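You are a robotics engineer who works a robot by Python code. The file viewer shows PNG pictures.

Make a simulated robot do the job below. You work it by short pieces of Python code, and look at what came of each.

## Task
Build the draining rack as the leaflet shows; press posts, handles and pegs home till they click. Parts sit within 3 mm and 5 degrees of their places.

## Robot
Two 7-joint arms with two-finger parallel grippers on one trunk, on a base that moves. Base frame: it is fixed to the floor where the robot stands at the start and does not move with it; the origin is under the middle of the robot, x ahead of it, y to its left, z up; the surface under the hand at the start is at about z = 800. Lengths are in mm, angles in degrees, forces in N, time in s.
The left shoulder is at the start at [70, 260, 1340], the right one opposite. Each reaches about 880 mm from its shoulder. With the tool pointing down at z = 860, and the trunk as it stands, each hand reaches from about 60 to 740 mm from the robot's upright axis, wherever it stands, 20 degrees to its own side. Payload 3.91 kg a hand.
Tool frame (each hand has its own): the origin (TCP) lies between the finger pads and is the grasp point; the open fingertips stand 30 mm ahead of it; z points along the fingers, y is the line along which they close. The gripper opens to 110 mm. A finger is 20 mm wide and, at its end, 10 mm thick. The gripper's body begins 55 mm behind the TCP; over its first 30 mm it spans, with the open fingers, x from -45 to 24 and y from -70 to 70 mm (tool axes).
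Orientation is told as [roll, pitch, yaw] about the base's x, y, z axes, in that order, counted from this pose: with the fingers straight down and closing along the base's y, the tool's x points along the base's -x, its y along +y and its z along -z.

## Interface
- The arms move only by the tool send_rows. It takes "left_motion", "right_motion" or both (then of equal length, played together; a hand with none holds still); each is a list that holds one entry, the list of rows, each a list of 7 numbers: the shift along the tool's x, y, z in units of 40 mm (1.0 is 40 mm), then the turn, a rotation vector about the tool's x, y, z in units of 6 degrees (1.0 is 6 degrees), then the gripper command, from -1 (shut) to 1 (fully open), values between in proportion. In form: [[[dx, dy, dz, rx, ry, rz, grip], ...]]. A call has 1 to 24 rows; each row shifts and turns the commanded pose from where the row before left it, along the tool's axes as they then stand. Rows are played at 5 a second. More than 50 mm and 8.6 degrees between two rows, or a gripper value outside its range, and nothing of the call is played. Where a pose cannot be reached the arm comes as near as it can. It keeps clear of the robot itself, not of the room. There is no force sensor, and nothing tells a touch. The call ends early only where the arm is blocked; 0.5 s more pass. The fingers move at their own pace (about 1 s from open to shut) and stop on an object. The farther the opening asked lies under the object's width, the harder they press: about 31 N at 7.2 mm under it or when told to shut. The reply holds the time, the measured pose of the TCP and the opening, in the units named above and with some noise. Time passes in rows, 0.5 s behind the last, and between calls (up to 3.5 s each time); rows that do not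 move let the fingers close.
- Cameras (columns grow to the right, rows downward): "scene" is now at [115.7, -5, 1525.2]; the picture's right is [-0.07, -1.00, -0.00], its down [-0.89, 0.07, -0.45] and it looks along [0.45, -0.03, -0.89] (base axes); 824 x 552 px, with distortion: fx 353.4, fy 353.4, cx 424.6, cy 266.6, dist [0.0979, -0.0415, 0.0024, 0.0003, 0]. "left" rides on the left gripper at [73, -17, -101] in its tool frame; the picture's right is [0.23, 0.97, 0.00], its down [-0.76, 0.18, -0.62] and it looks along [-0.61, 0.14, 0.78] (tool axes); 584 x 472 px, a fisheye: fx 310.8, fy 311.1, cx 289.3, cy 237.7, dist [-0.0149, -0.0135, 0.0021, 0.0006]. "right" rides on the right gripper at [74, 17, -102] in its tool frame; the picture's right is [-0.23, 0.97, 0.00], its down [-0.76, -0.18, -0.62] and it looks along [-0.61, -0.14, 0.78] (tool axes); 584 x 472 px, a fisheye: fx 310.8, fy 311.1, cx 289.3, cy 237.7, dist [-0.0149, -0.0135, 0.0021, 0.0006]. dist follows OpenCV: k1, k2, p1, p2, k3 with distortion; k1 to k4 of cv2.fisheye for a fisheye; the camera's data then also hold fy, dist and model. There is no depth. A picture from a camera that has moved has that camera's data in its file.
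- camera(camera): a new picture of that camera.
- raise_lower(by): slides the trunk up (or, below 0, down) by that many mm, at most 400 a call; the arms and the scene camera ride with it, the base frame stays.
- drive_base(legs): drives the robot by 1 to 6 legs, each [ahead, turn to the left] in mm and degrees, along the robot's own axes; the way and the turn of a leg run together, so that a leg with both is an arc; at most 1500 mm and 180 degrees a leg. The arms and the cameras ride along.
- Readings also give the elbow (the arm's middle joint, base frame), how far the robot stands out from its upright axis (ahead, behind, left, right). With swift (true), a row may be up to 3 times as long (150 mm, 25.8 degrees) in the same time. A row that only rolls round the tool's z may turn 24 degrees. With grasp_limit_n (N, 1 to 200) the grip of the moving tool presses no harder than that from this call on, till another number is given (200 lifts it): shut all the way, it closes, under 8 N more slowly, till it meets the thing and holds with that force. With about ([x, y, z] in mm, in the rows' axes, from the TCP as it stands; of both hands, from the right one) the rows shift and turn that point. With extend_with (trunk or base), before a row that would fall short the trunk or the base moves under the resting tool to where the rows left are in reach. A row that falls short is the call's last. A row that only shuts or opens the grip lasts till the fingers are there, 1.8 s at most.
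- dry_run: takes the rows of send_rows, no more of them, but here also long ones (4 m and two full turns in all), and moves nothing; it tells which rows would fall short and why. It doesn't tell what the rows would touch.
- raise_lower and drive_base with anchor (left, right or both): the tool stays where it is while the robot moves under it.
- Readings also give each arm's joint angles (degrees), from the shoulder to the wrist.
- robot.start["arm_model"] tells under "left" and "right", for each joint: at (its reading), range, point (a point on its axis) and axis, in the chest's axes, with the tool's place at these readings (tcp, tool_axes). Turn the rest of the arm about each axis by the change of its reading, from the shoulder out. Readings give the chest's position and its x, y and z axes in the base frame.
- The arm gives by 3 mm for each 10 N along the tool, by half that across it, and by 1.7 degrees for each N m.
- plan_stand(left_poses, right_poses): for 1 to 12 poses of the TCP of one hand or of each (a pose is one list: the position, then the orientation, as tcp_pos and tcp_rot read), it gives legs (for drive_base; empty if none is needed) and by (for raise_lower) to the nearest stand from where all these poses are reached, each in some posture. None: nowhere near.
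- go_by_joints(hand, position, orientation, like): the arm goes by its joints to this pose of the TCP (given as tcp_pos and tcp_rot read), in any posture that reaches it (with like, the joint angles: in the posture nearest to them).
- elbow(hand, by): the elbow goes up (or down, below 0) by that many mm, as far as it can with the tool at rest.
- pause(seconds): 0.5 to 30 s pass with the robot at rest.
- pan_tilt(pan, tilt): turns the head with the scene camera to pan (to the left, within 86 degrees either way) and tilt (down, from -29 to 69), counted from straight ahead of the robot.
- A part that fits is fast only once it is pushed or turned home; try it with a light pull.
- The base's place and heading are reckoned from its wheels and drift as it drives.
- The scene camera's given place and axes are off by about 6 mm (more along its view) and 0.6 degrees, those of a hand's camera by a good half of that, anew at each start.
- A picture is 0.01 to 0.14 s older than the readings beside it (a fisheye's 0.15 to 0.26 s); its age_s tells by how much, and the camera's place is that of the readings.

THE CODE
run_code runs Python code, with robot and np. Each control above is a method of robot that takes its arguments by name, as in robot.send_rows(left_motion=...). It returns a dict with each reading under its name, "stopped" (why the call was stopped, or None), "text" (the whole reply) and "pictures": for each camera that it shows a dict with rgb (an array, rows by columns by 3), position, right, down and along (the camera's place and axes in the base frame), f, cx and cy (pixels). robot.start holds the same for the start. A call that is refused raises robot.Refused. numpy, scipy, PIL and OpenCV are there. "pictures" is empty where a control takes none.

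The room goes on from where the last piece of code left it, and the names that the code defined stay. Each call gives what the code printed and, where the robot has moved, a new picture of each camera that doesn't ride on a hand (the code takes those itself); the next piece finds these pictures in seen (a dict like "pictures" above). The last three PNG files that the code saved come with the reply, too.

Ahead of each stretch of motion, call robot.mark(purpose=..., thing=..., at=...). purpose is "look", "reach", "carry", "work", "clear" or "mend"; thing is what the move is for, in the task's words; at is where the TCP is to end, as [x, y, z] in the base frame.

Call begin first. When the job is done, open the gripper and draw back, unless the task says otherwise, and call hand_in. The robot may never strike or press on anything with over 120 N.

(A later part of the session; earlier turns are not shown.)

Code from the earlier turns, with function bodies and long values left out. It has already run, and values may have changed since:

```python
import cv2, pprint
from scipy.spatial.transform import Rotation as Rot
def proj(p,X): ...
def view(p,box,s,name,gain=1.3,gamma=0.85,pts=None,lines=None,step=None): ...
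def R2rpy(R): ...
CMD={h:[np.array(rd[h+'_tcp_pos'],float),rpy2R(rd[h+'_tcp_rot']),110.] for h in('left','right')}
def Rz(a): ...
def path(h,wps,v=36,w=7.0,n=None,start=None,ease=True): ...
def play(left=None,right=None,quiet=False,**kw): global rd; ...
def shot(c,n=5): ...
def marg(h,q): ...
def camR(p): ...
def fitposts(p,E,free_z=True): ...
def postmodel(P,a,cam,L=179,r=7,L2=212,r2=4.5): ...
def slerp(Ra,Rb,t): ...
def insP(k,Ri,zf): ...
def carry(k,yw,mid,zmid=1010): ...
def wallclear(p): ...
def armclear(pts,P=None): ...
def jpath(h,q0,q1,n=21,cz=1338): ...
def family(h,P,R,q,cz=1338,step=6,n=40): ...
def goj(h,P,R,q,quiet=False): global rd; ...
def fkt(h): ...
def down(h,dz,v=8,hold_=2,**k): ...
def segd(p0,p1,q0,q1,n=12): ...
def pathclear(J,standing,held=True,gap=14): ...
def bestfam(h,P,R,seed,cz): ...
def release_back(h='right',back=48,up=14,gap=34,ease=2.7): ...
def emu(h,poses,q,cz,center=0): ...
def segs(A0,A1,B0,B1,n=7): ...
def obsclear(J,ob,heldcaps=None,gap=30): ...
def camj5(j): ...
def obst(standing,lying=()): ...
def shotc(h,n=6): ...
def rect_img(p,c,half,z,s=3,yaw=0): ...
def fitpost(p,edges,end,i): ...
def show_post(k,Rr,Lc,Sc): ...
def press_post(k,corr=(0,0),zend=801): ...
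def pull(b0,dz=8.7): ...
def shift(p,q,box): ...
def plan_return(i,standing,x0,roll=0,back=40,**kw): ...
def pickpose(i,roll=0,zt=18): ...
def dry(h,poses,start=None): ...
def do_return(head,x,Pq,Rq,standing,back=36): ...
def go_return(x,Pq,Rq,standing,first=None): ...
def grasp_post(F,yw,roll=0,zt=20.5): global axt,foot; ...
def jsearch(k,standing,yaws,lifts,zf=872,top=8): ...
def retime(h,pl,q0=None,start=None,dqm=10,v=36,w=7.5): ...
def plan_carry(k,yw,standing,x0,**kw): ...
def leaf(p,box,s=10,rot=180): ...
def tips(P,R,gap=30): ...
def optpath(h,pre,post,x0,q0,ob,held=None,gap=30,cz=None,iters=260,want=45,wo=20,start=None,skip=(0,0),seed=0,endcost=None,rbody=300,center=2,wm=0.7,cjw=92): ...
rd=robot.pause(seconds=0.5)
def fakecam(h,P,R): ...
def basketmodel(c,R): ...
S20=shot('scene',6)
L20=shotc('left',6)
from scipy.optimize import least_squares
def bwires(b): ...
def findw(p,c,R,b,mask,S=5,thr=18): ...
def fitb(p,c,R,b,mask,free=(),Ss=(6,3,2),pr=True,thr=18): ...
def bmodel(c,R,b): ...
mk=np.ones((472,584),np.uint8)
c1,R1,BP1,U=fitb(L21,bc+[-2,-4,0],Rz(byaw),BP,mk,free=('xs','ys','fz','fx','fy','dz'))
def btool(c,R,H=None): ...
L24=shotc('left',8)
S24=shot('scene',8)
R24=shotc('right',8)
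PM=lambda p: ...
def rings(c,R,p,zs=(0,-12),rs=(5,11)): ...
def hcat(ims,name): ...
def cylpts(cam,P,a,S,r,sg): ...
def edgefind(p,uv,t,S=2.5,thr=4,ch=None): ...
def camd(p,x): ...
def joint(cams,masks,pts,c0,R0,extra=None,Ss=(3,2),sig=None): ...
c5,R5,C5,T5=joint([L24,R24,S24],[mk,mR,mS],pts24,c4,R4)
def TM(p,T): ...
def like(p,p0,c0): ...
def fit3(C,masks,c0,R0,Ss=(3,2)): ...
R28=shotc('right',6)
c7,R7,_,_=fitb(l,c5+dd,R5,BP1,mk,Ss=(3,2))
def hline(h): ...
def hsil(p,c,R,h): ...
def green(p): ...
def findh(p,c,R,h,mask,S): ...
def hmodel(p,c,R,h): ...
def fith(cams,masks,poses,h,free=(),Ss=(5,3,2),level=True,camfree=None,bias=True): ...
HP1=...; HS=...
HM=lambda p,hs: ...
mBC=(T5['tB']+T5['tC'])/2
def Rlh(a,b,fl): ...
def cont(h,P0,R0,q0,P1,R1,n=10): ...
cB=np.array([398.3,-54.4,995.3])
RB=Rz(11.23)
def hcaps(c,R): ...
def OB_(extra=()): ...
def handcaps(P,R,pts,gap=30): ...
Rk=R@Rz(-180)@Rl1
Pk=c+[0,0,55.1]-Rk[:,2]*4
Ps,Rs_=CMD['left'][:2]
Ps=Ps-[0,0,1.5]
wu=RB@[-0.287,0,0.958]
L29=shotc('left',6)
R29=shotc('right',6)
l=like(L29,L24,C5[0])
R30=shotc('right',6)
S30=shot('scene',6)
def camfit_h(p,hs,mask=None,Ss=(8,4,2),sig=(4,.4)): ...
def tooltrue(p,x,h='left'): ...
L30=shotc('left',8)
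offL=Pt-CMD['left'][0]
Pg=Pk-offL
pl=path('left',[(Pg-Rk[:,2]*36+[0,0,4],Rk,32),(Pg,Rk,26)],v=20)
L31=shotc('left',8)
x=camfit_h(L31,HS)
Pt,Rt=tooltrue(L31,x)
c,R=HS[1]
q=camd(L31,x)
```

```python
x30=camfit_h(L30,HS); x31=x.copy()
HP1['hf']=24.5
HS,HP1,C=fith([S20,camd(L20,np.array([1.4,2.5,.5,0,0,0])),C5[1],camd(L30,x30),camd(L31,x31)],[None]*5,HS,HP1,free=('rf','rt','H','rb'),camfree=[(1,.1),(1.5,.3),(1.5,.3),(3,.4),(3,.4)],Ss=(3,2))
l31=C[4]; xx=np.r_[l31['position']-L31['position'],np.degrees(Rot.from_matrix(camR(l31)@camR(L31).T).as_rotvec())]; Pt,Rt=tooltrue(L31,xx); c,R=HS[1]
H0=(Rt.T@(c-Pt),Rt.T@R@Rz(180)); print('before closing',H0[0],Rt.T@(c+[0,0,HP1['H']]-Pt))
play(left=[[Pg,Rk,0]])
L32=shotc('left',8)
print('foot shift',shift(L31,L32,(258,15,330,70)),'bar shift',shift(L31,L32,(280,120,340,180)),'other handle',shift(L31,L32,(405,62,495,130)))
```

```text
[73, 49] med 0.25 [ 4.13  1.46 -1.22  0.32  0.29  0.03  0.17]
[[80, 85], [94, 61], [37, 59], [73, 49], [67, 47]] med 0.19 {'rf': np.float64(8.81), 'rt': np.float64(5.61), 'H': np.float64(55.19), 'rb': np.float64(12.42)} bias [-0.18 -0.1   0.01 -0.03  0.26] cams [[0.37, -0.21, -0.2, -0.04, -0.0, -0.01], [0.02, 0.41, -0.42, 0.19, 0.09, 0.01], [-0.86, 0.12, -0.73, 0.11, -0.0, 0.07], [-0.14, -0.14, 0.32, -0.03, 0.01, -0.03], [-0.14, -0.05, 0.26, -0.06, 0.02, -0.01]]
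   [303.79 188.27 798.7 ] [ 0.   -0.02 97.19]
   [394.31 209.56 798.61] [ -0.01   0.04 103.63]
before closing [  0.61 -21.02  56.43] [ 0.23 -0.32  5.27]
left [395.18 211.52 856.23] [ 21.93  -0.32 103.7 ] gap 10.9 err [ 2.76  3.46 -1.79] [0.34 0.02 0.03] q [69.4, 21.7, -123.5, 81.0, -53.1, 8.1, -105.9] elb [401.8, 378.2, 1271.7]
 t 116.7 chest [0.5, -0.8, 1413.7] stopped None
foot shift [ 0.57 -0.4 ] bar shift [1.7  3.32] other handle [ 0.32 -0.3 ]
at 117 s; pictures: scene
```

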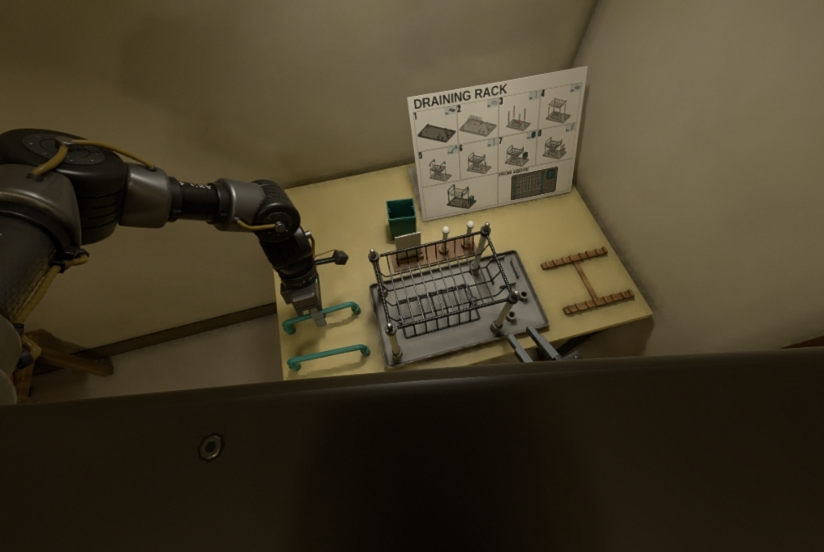

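```python
CZ=1414
ql=np.array(rd['left_joint angles'])
heldH=[(H0[0]+H0[1]@a,H0[0]+H0[1]@b,r) for a,b,r in hcaps(np.zeros(3),np.eye(3))]
Ph1,Rh1=btool(np.r_[mBC[:2],1028],Rz(11.2),H0); Ph1=Ph1-[1,1.5,0]; print(Ph1,R2rpy(Rh1))
ob=OB_([hcaps(*HS[0])])
pre=[(Pg+[0,0,50],Rk,0)]; post=[(Ph1+[0,22,16],Rh1,0),(Ph1,Rh1,0)]
pl,J,xo=optpath('left',pre,post,[[400,200,1040,35,0,0,0],[410,70,1108,70,0,0,0]],ql,ob,heldH,gap=11,wo=20,skip=(0,3),iters=200,center=0,wm=1.2)
pl=retime('left',pl,dqm=10); J=emu('left',pl,ql,CZ); oc=obsclear(J,ob,heldH,11)
for j,o in zip(J,oc): print(j[0].round(0),j[3].round(0),round(j[4],1),round(marg('left',j[3])),j[2][3].round(0),round(o),round(camj5(j)))
dry('left',pl)
```

```text
[ 418.85 -167.14 1088.2 ] [  22.04   -0.44 -168.72]
22.3 {'n': 21, 'wall': 99, 'obs': 21, 'marg': 12, 'e': np.float64(0.0), 'cj': 167, 'rb': 462, 'dq': 11, 'qend': array([ 83., -11., -98.,  90., -62., -14.,  18.])} [[405.0, 156.0, 1001.0, 36.0, 0.0, -3.0, 21.0], [428.0, 5.0, 1093.0, 95.0, -0.0, 2.0, -2.0]]
[392. 208. 871.] [  71.   23. -123.   84.  -54.    8. -105.] 0.0 24 [ 403.  382. 1280.] 42 174
[392. 208. 898.] [  74.   24. -122.   89.  -56.    7. -102.] 0.0 25 [ 406.  392. 1298.] 38 174
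[393. 207. 920.] [  75.   27. -120.   93.  -56.    7.  -96.] 0.0 27 [ 404.  409. 1311.] 49 175
[393. 205. 936.] [  76.   30. -117.   97.  -56.    5.  -90.] 0.0 28 [ 398.  424. 1317.] 51 176
[394. 200. 948.] [  76.   32. -115.  100.  -56.    4.  -82.] 0.0 28 [ 393.  437. 1321.] 48 176
[396. 194. 958.] [  76.   34. -113.  103.  -55.    2.  -75.] 0.0 29 [ 388.  446. 1323.] 45 177
[398. 186. 968.] [  76.   35. -111.  105.  -55.   -0.  -68.] 0.0 29 [ 384.  453. 1324.] 43 177
[400. 177. 977.] [  76.   36. -110.  108.  -54.   -3.  -60.] 0.0 30 [ 382.  458. 1325.] 41 176
[402. 167. 988.] [  76.   36. -108.  110.  -54.   -5.  -52.] 0.0 30 [ 380.  460. 1326.] 38 175
[ 405.  155. 1003.] [  76.   36. -106.  113.  -54.   -8.  -43.] 0.0 30 [ 382.  459. 1330.] 36 174
[ 409.  136. 1021.] [  78.   34. -104.  115.  -55.   -9.  -33.] 0.0 29 [ 390.  449. 1337.] 30 173
[ 414.  111. 1041.] [  79.   31. -103.  116.  -57.   -9.  -24.] 0.0 27 [ 402.  431. 1346.] 21 172
[ 420.   84. 1060.] [  81.   28. -101.  115.  -58.   -9.  -15.] 0.0 26 [ 414.  409. 1354.] 19 171
[ 424.   55. 1076.] [ 82.  24. -99. 115. -59.  -9.  -6.] 0.0 25 [ 425.  384. 1362.] 22 171
[ 427.   24. 1088.] [ 83.  19. -98. 113. -61.  -9.   2.] 0.0 23 [ 434.  356. 1367.] 41 171
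[ 428.   -9. 1095.] [ 84.  14. -97. 111. -61. -10.   8.] 0.0 23 [ 441.  324. 1370.] 49 170
[ 426.  -42. 1098.] [ 84.   9. -97. 108. -62. -12.  12.] 0.0 22 [ 446.  290. 1372.] 49 169
[ 423.  -75. 1101.] [ 84.   4. -97. 105. -63. -12.  15.] 0.0 21 [ 447.  256. 1374.] 49 168
[ 420. -108. 1103.] [ 85.  -1. -96. 101. -63. -13.  18.] 0.0 21 [ 445.  221. 1375.] 48 168
[ 419. -140. 1104.] [ 85.  -6. -96.  96. -64. -13.  20.] 0.0 17 [ 440.  187. 1377.] 26 167
[ 419. -159. 1096.] [ 84.  -9. -97.  92. -63. -14.  19.] 0.0 14 [ 436.  169. 1371.] 11 167
[ 419. -167. 1088.] [ 83. -11. -98.  90. -62. -14.  18.] 0.0 12 [ 433.  161. 1366.] 2 167
every row is in reach
at 117 s; pictures: scene
```

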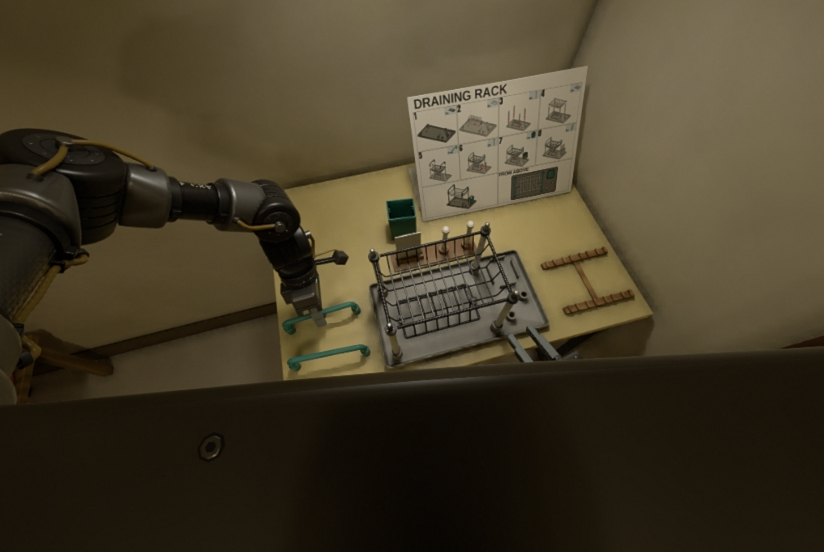

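```python
pl,J,xo=optpath('left',pre,post,[[403,168,1022,38,0,-2,14],[425,30,1101,93,0,1,-2]],ql,ob,heldH,gap=11,wo=20,skip=(0,3),iters=0,center=0)
pl=retime('left',pl,dqm=10); J=emu('left',pl,ql,CZ); oc=obsclear(J,ob,heldH,11); print(len(pl),oc.round(0))
assert oc[:-3].min()>25
robot.mark(purpose='carry',thing='handle',at=(Ph1-[0,0,33]).round(1).tolist())
play(left=pl+[pl[-1]]*2)
print('fk-cmd',fkt('left')-CMD['left'][0])
L33=shotc('left',8); R33=shotc('right',8); S33=shot('scene',8)
print('foot shift',shift(L32,L33,(285,28,325,66)))
Pc,Rc=CMD['left'][:2]; hp=(Pc+Rc@H0[0],Rc@H0[1])
view(L33,(0,0,584,472),2,'a.png',lines=HM(L33,[hp])+[proj(L33,l) for l in bmodel(cB,RB,BP1)]+TM(L33,T5))
view(S33,(400,170,560,350),6,'b.png',gain=1.6,lines=HM(S33,[hp])+TM(S33,T5))
```

```text
22.8 {'n': 21, 'wall': 99, 'obs': 29, 'marg': 12, 'e': np.float64(0.0), 'cj': 167, 'rb': 462, 'dq': 11, 'qend': array([ 84., -11., -99.,  90., -61., -13.,  18.])} [[403.0, 168.0, 1022.0, 38.0, 0.0, -2.0, 14.0], [425.0, 30.0, 1101.0, 93.0, 0.0, 1.0, -2.0]]
22 [42. 38. 48. 52. 49. 46. 42. 40. 40. 37. 32. 28. 31. 38. 48. 55. 53. 51. 48. 26. 10.  2.]
left [ 418.06 -163.32 1086.52] [  22.08   -0.13 -168.74] gap 10.8 err [-0.78  3.82 -1.68] [ 0.02 -0.32 -0.02] q [83.0, -10.4, -98.4, 89.8, -61.6, -14.3, 17.6] elb [435.3, 161.8, 1368.5]
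 t 121.6 chest [0.3, -0.0, 1415.5] stopped None
fk-cmd [ 0.37  1.19 -1.86]
foot shift [0.28 0.92]
at 122 s; pictures: scene, a.png, b.png
```

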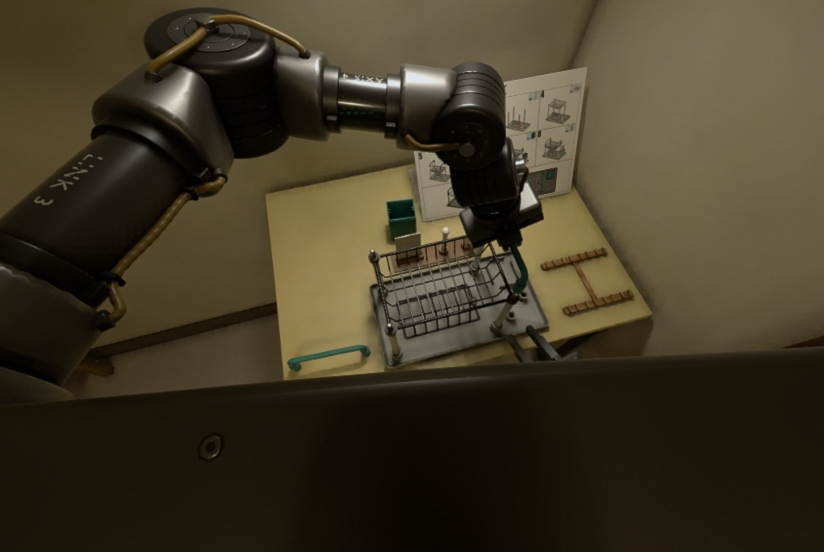

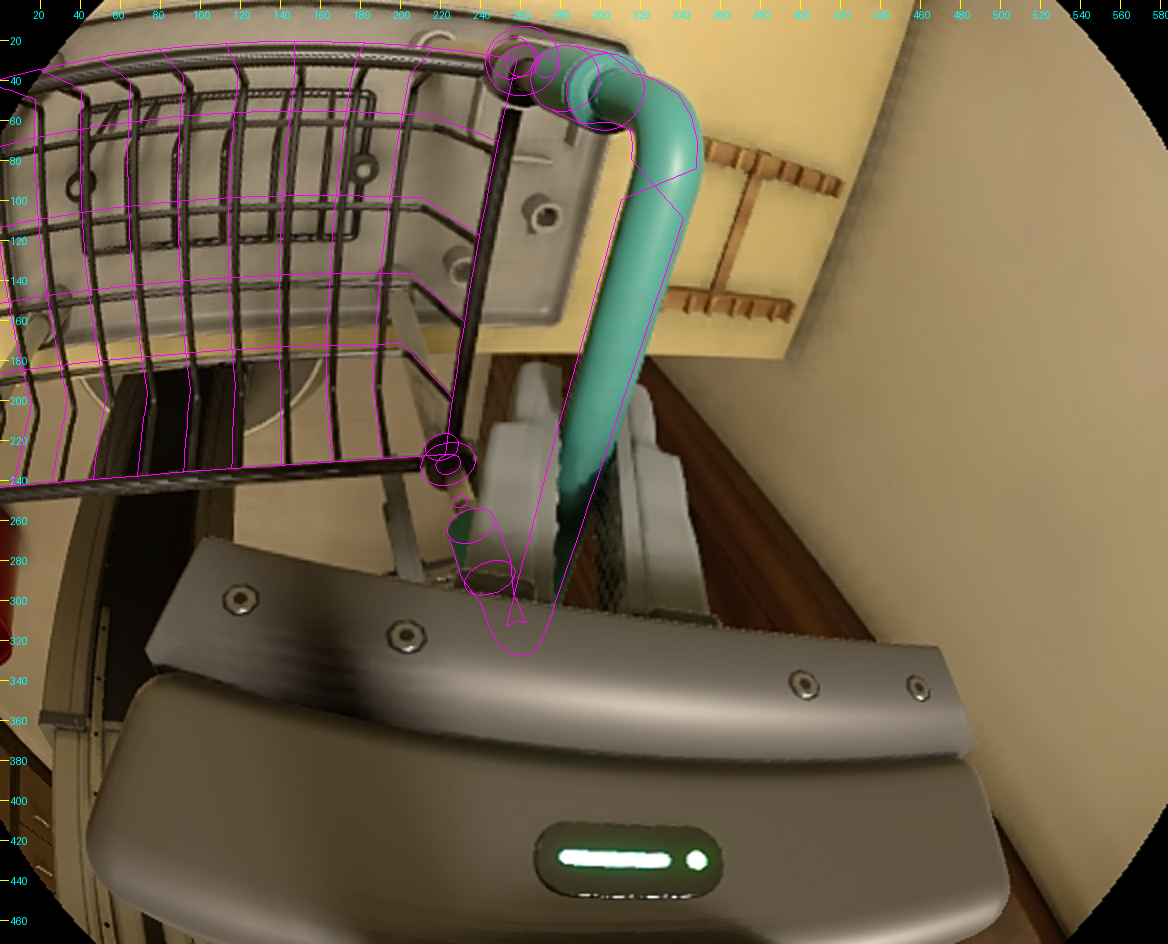

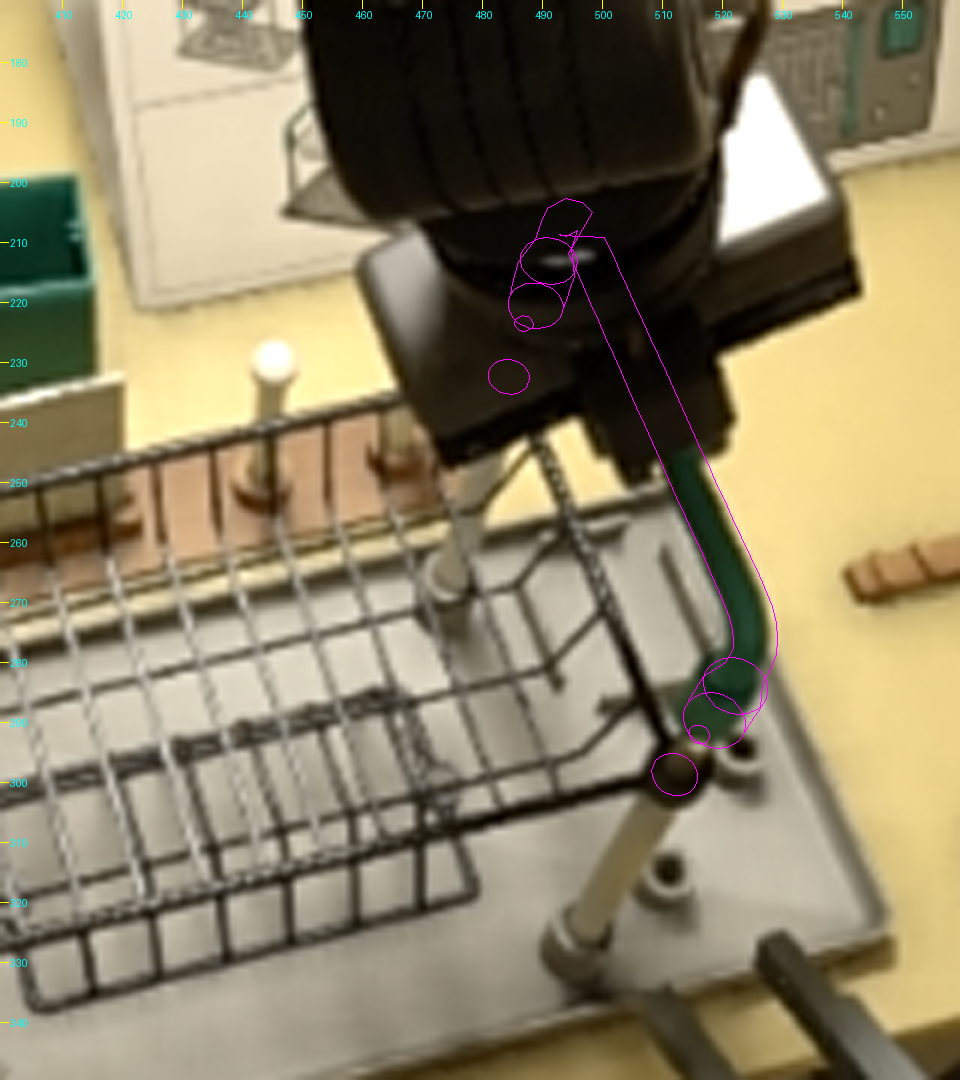

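```python
s30,r30=like(S30,S24,C5[2]),like(R30,R24,C5[1])
mS3=np.zeros((552,824),np.uint8); mS3[220:340,365:525]=1
mR3=np.zeros((472,584),np.uint8); cv2.fillPoly(mR3,[np.array([(362,135),(555,135),(555,215),(378,232),(370,190)])],1)
cB,RB=fit3([r30,s30],[mR3,mS3],cB,RB)
def camfit_b(p,mask,Ss=(7,4,2),sig=(4,.5),pts=None):
    x=np.zeros(6); BW=bwires(BP1)[0]@RB.T+cB
    for S in Ss:
        I,U,N=findw(camd(p,x),cB,RB,BP1,mask,S)
        def res(x):
            q=camd(p,x); return np.concatenate([((proj(q,BW[I])-U)*N).sum(1)/.4,x[:3]/sig[0],x[3:]/sig[1]]+[(proj(q,T5[k])[0]-uv)/.3 for k,uv in (pts or {}).items()])
        s=least_squares(res,x,loss='cauchy'); x=s.x
    print(len(I),'med',(np.median(np.abs(s.fun))*.4).round(2),x.round(2)); return x
mk2=np.zeros((472,584),np.uint8); cv2.fillPoly(mk2,[np.array([(8,25),(240,10),(240,55),(270,60),(240,215),(200,250),(8,262)])],1)
x=camfit_b(L33,mk2); q=camd(L33,x); Pt,Rt=tooltrue(L33,x); print('true-cmd',Pt-Pc)
hp=(Pt+Rt@H0[0],Rt@H0[1])
(hq,),_,_=fith([q],[None],[hp],HP1,level=False,Ss=(3,2))
def footoff(hp,a,b): 
    for k,s_ in((a,-75),(b,75)): print(k,'foot - tip',(hp[0]+hp[1]@[s_,0,0]-T5['t'+k]).round(2))
    print('rpy',Rot.from_matrix(hp[1]).as_euler('xyz',degrees=True).round(2))
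footoff(hp,'B','C'); footoff(hq,'B','C')
hcat([view(q,(235,5,335,85),9,None,lines=HM(q,[hp])+TM(q,T5)+rings(cB,RB,q,(0,),(5,10.5))),view(q,(200,210,260,295),9,None,gain=1.8,lines=HM(q,[hp])+TM(q,T5)+rings(cB,RB,q,(0,),(5,10.5)))],'a.png')
hcat([view(q,(235,5,335,85),9,None),view(q,(200,210,260,295),9,None,gain=1.8)],'b.png')
r,s=like(R33,R24,C5[1]),like(S33,S24,C5[2])
hcat([view(r,(270,190,330,290),9,None,gain=1.8,lines=HM(r,[hp])+TM(r,T5)),view(s,(495,240,540,310),13,None,gain=2,lines=HM(s,[hp])+TM(s,T5))],'c.png')
```

```text
[205, 305] [397.32 -55.23 993.59] [ 0.12 -0.39 11.32]
A [ -1.52  -0.95 -34.67]
B [  0.    -0.77 -35.14]
C [ -0.74  -0.6  -34.13]
D [ -1.67  -0.84 -33.66]
212 med 0.13 [ 0.11  1.97  0.27  0.2  -0.8   0.12]
true-cmd [ 1.48  2.14 -0.93]
[[45]] med 0.25 {} bias [0.11] cams 
   [ 421.67 -165.8  1027.77] [ 1.53 -0.73 11.56]
B foot - tip [ 1.7   0.78 10.  ]
C foot - tip [ 0.95  0.94 12.16]
rpy [ 0.04 -0.82 11.32]
B foot - tip [ 1.77  1.06 10.81]
C foot - tip [ 0.9   1.86 12.72]
rpy [ 1.53 -0.73 11.56]
at 122 s; pictures: a.png, b.png, c.png
```

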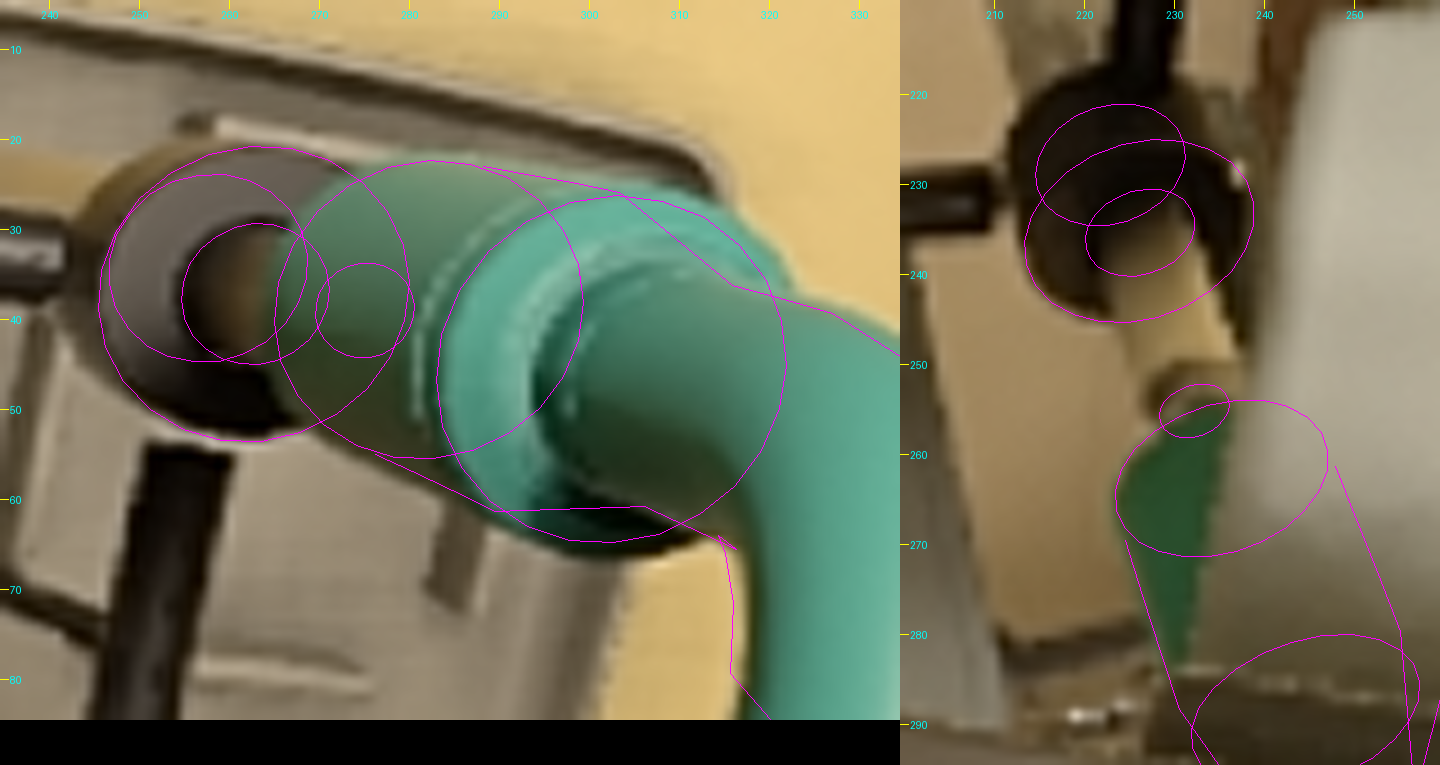

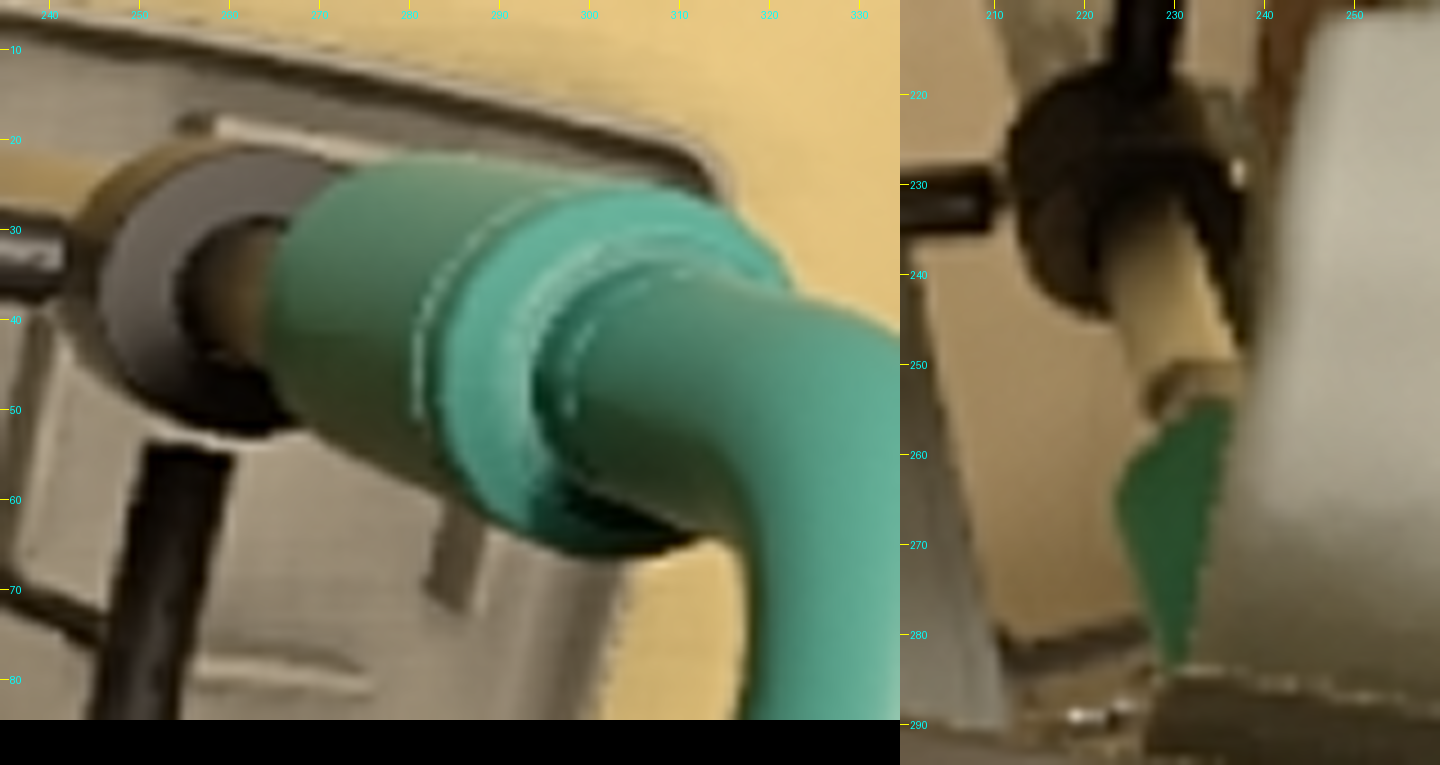

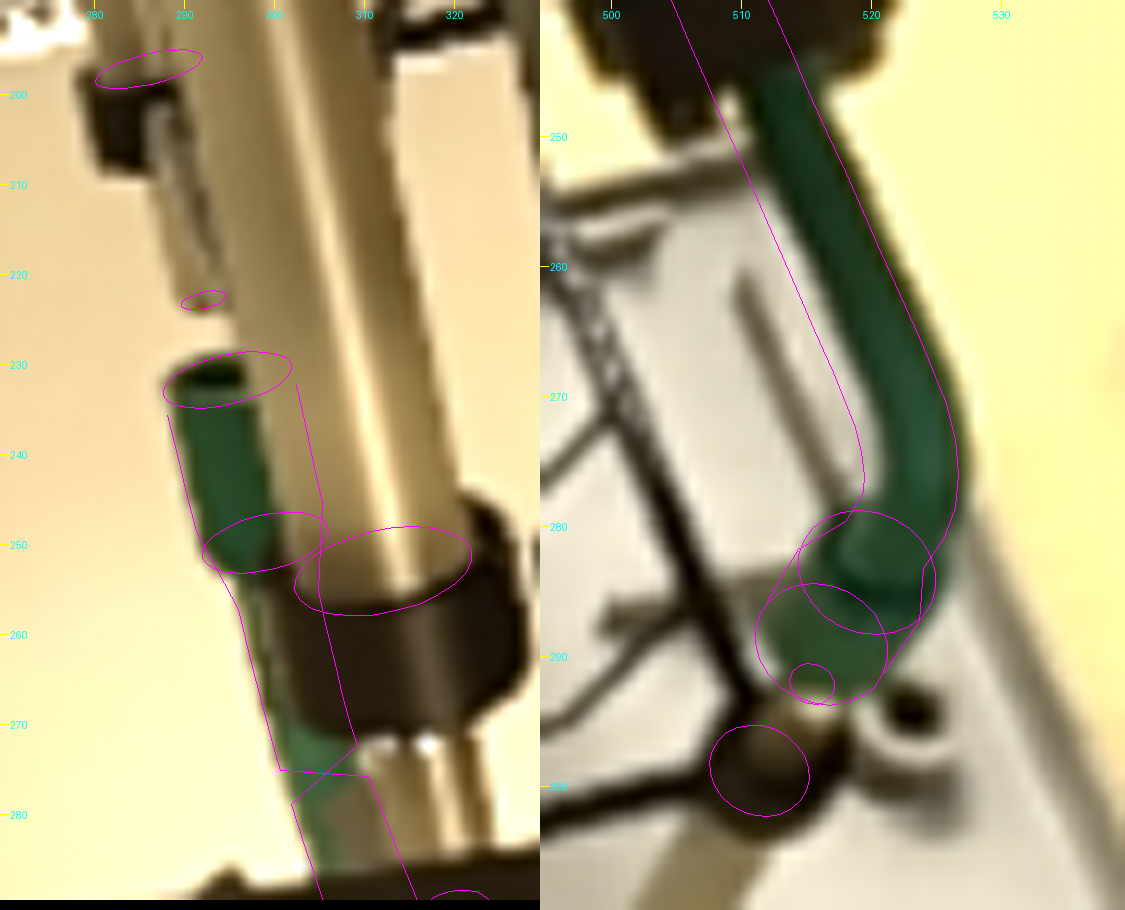

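```python
def adjust(h,piv,dp,rv):
    dR=Rot.from_rotvec(np.radians(rv)).as_matrix(); P,R,g=CMD[h]; return [piv+dR@(P-piv)+dp,dR@R,g]
def hstate(ref,boxes,h='left'):
    p=shotc(h,6); print('   fk-cmd',(fkt(h)-CMD[h][0]).round(2),'cmd z',CMD[h][0][2].round(1),'gap',rd[h+'_finger_gap'],'shifts',[shift(ref,p,b).tolist() for b in boxes]); return p
a=adjust('left',hp[0],[-1.0,-0.6,0],Rz(11.2)@[0,0.45,0])
pl=path('left',[(a[0]-[0,0,6],a[1],0),(a[0]-[0,0,22],a[1],0)],v=5)
play(left=pl+[pl[-1]]*2,quiet=True)
L34=hstate(L33,[(285,28,345,100)])
x=camfit_b(L34,mk2); q=camd(L34,x); Pt,Rt=tooltrue(L34,x); print('true-cmd',Pt-CMD['left'][0]); hp=(Pt+Rt@H0[0],Rt@H0[1]); footoff(hp,'B','C')
R34=shotc('right',6); S34=shot('scene',6); r,s=like(R34,R24,C5[1]),like(S34,S24,C5[2])
hcat([view(q,(205,220,265,300),7,None,gain=1.8),view(r,(270,190,330,290),7,None,gain=1.8),view(s,(495,255,540,310),11,None,gain=2)],'c.png')
```

```text
fk-cmd [ 0.38  0.78 -2.26] cmd z 1066.2 gap 10.8 shifts [[0.33000001311302185, 0.38999998569488525]]
184 med 0.12 [-0.07  1.6   0.19  0.27 -0.83  0.11]
true-cmd [ 1.33  1.88 -1.13]
B foot - tip [  0.57  -0.   -11.65]
C foot - tip [ -0.16   0.14 -10.57]
rpy [ 0.1  -0.41 11.31]
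at 124 s; pictures: scene, c.png
```

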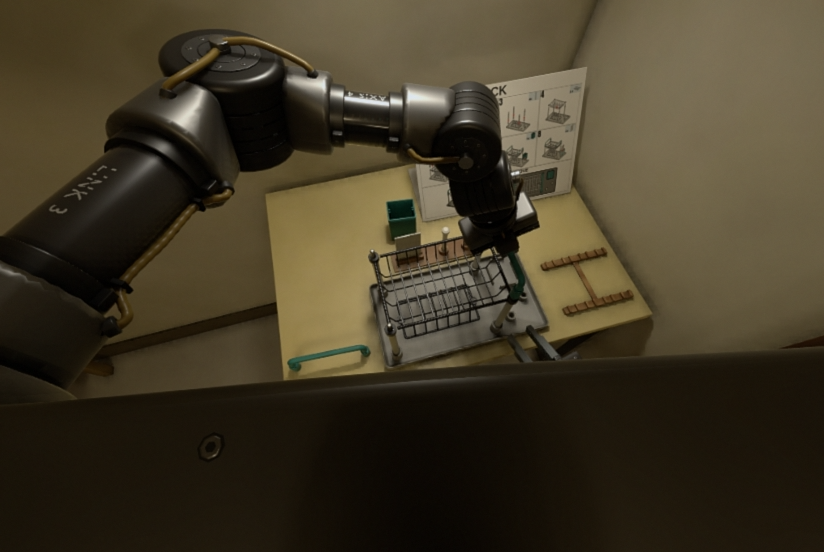

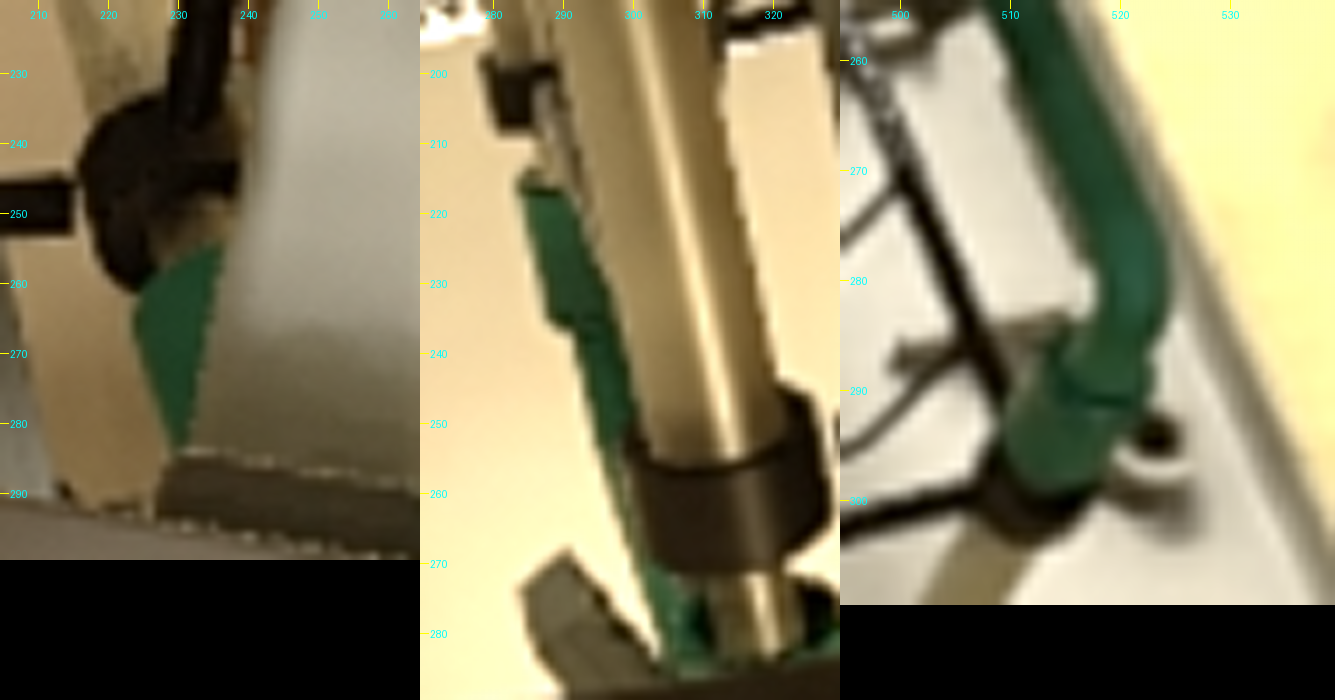

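```python
robot.mark(purpose='work',thing='handle',at=(CMD['left'][0]-[0,0,11.3]).round(1).tolist())
P34=CMD['left'][0].copy(); f34=fkt('left')-P34; lat=Rz(11.2)@[0,-0.19,0]
def hgo(P,v=4,hold=2,h='left'):
    pl=path(h,[(P,None,None)],v=v,ease=False); play(**{h:pl+[pl[-1]]*hold},quiet=True)
def hmeas(H=None,mask=None,ks='BC'):
    H=H or H0; p=hstate(Lref,[hbox]); x=camfit_b(p,mk2 if mask is None else mask,Ss=(12,7,4,2),sig=(8,1)); q=camd(p,x); Pt,Rt=tooltrue(p,x); hp=(Pt+Rt@H[0],Rt@H[1])
    print('   true-cmd',(Pt-CMD['left'][0]).round(2),'feet above ring top',[(hp[0]+hp[1]@[s_,0,0]-(cB+RB@[s_,-115 if ks=='BC' else 115,0])).round(2).tolist() for s_ in(-75,75)],Rot.from_matrix(hp[1]).as_euler('xyz',degrees=True).round(2)); return q,hp
Lref=L34; hbox=(285,28,345,100)
hgo(P34-[0,0,13.3]+lat*2)
q,hp=hmeas(); R35=shotc('right',6)
hcat([view(q,(205,220,265,300),7,None,gain=1.8),view(q,(245,5,335,85),7,None),view(R35,(270,190,335,290),7,None,gain=1.8)],'c.png')
```

```text
fk-cmd [-0.06  1.53  0.98] cmd z 1052.9 gap 10.8 shifts [[0.699999988079071, 0.5699999928474426]]
170 med 0.11 [-0.57  1.9   2.89  0.15 -0.91  0.09]
   true-cmd [0.94 2.03 1.6 ] feet above ring top [[0.42, 0.48, 0.85], [0.43, 0.4, 1.09]] [-0.03 -0.48 11.29]
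at 125 s; pictures: scene, c.png
```

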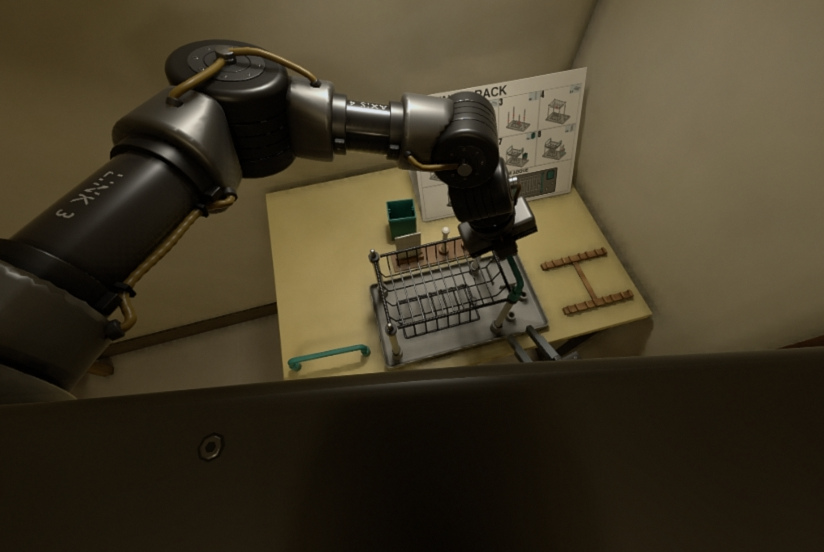

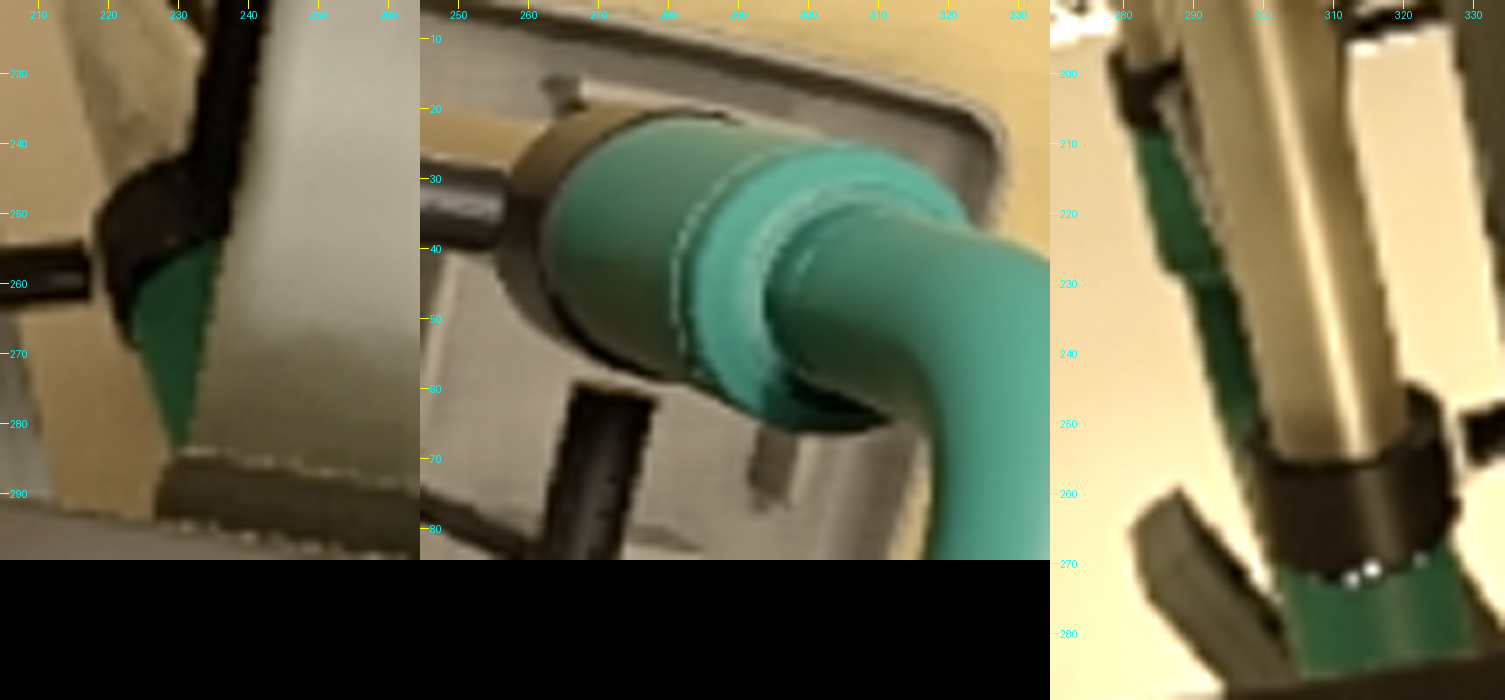

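```python
hgo(P34-[0,0,19.5]+lat*5,v=3)
q,hp=hmeas(); R36=shotc('right',6); print(shift(R35,R36,(296,240,332,282)),shift(R35,R36,(276,194,296,235)))
hcat([view(q,(205,220,265,300),7,None,gain=1.8),view(q,(245,5,335,85),7,None),view(R36,(270,190,335,290),7,None,gain=1.8)],'c.png')
```

```text
fk-cmd [0.69 0.69 6.3 ] cmd z 1046.7 gap 10.8 shifts [[0.6700000166893005, 0.5199999809265137]]
161 med 0.11 [-0.96  3.5   7.83 -0.22 -0.92  0.08]
   true-cmd [0.54 3.08 7.  ] feet above ring top [[0.13, 0.6, 0.14], [0.15, 0.49, 0.21]] [-0.39 -0.41 11.28]
[-1.74 -1.04] [-1.15 -0.41]
at 126 s; pictures: scene, c.png
```

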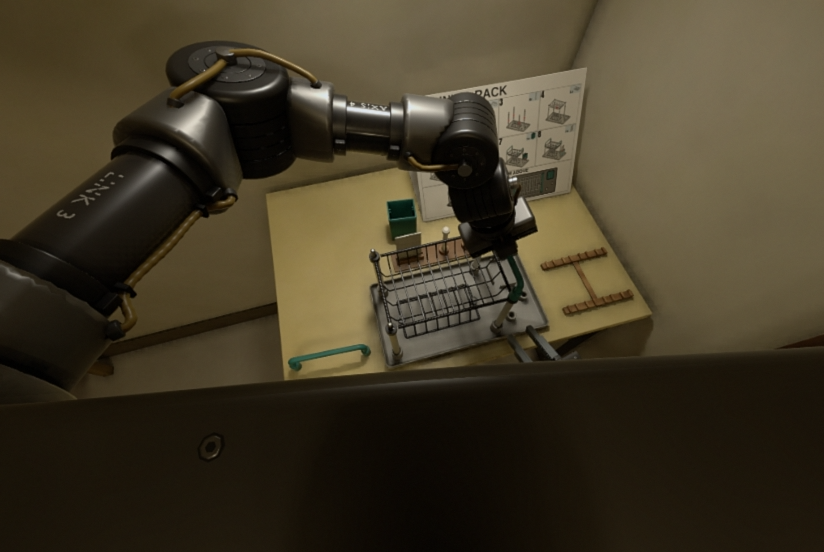

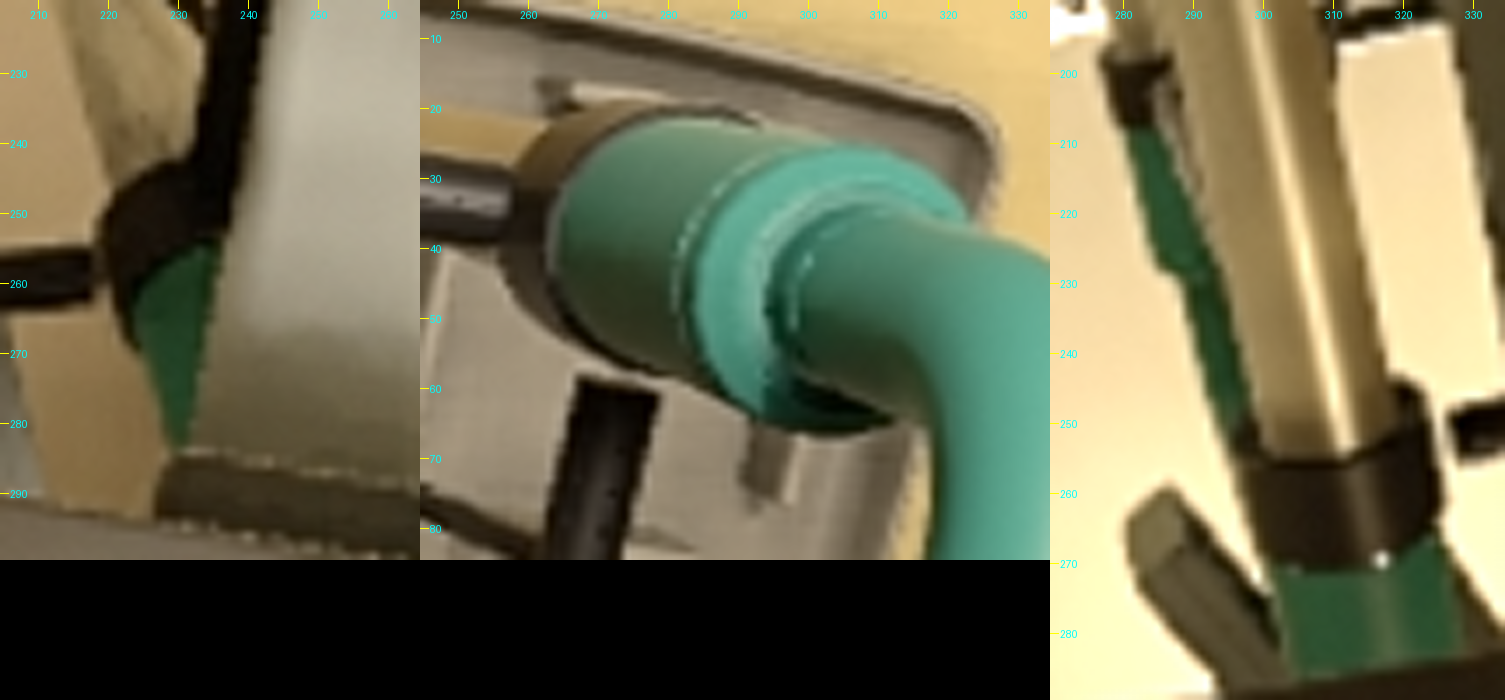

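```python
hgo(P34-[0,0,7.6]-lat*2,v=4,hold=2)
q,hp=hmeas(); R37=shotc('right',6); print(shift(R34,R37,(296,240,332,268)),shift(R34,R37,(276,194,296,208)),'tray',shift(R34,R37,(120,15,230,85)))
hcat([view(q,(205,220,265,300),7,None,gain=1.8),view(q,(245,5,335,85),7,None),view(R37,(270,190,335,290),7,None,gain=1.8)],'c.png')
```

```text
fk-cmd [ 0.06  1.76 -2.83] cmd z 1058.6 gap 10.8 shifts [[0.5699999928474426, 0.5699999928474426]]
155 med 0.11 [-0.74  1.07 -3.17  0.46 -0.94 -0.02]
   true-cmd [ 0.67  1.8  -4.87] feet above ring top [[-0.01, 1.46, -0.03], [0.06, 1.09, 0.42]] [ 0.27 -0.56 11.18]
[0.44 1.95] [0.53 1.28] tray [ 0.04 -0.21]
at 127 s; pictures: scene, c.png
```

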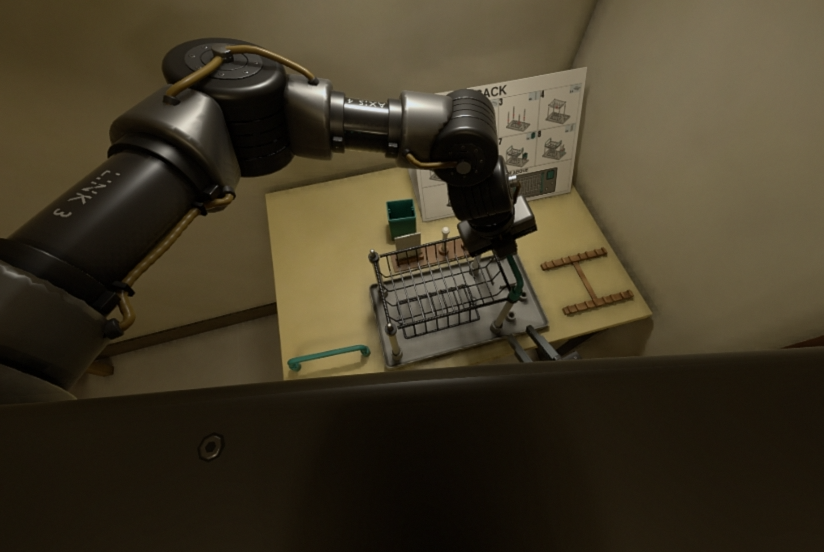

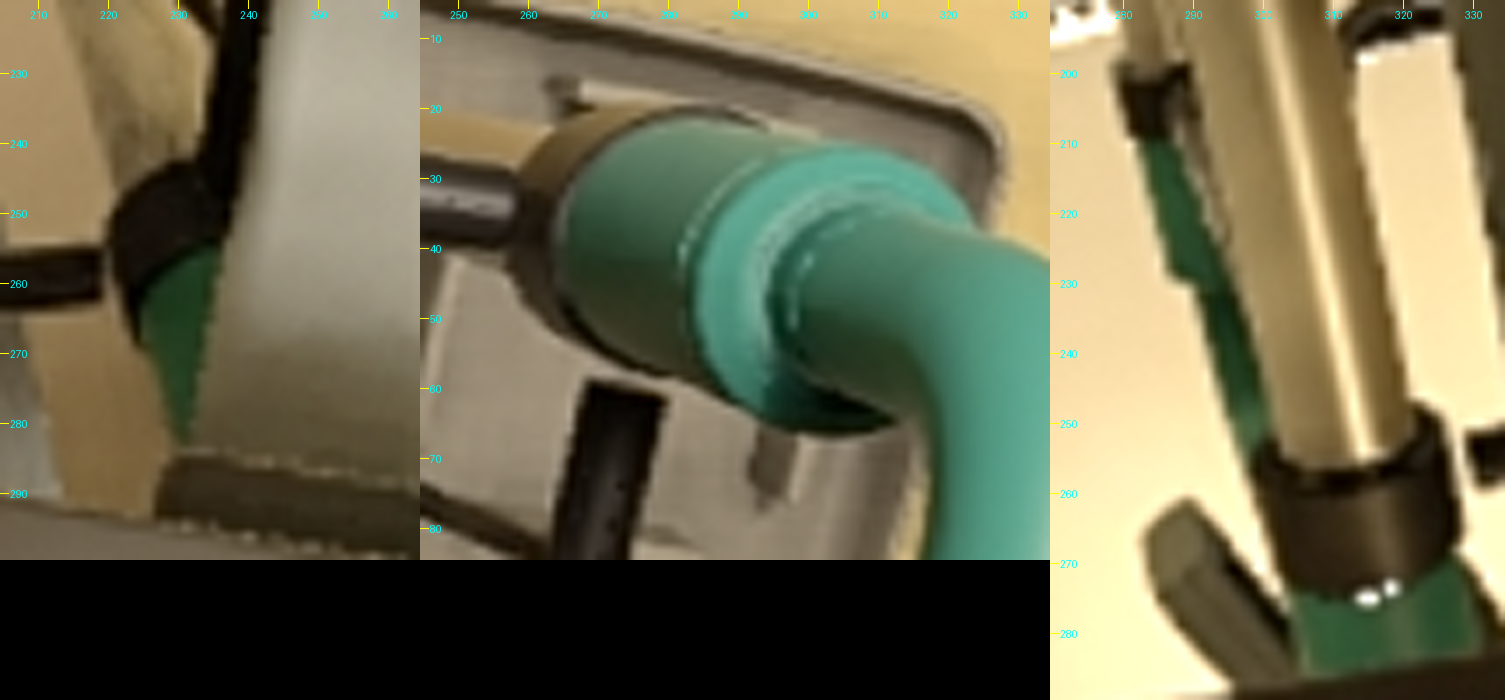

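```python
R38=shotc('right',8); print(fkt('left')-CMD['left'][0])
for nm,b in dict(ringB=(296,258,332,268),ringC=(276,194,290,208),ringA=(524,182,550,205),tipA=(528,205,544,225),socketB=(232,10,285,50),socketA=(505,10,540,45),trayE=(170,15,220,55),wires=(380,140,500,200),leaf=(90,110,200,200)).items():
    o=[]
    for p in(R35,R36,R37,R38):
        try: o.append(shift(R34,p,b).tolist())
        except Exception: o.append(None)
    print(nm,np.round(np.array([v or [np.nan]*2 for v in o]),2).tolist())
hcat([view(p,(290,232,335,285),9,None,gain=1.9) for p in(R34,R35,R36,R38)],'a.png')
hcat([view(p,(272,188,300,240),13,None,gain=1.9) for p in(R34,R35,R36,R38)],'b.png')
hcat([view(p,(518,175,552,228),11,None,gain=1.9) for p in(R34,R35,R36,R38)],'c.png')
```

```text
[ 0.06  1.76 -2.83]
ringB [[-0.23, -0.67], [-2.08, -2.23], [0.67, 2.07], [0.68, 2.09]]
ringC [[-0.21, -0.08], [-1.53, -0.45], [0.58, 1.43], [0.59, 1.43]]
ringA [[-0.49, -0.11], [-1.64, -0.02], [-0.04, 0.94], [-0.05, 0.95]]
tipA [[-0.54, -0.23], [-1.73, -0.31], [0.09, -0.12], [0.08, -0.13]]
socketB [[-0.52, -0.07], [-1.75, 0.05], [0.12, -0.14], [0.12, -0.14]]
socketA [[-0.31, -0.08], [-1.33, -0.18], [0.07, -0.16], [0.08, -0.17]]
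trayE [[-0.37, -0.11], [-1.35, -0.07], [0.02, -0.33], [0.02, -0.34]]
wires [[-0.61, -0.13], [-2.11, -0.24], [-0.44, 1.01], [-0.44, 1.0]]
leaf [[-0.17, -0.14], [-0.58, -0.49], [0.06, -0.08], [0.06, -0.08]]
at 127 s; pictures: a.png, b.png, c.png
```

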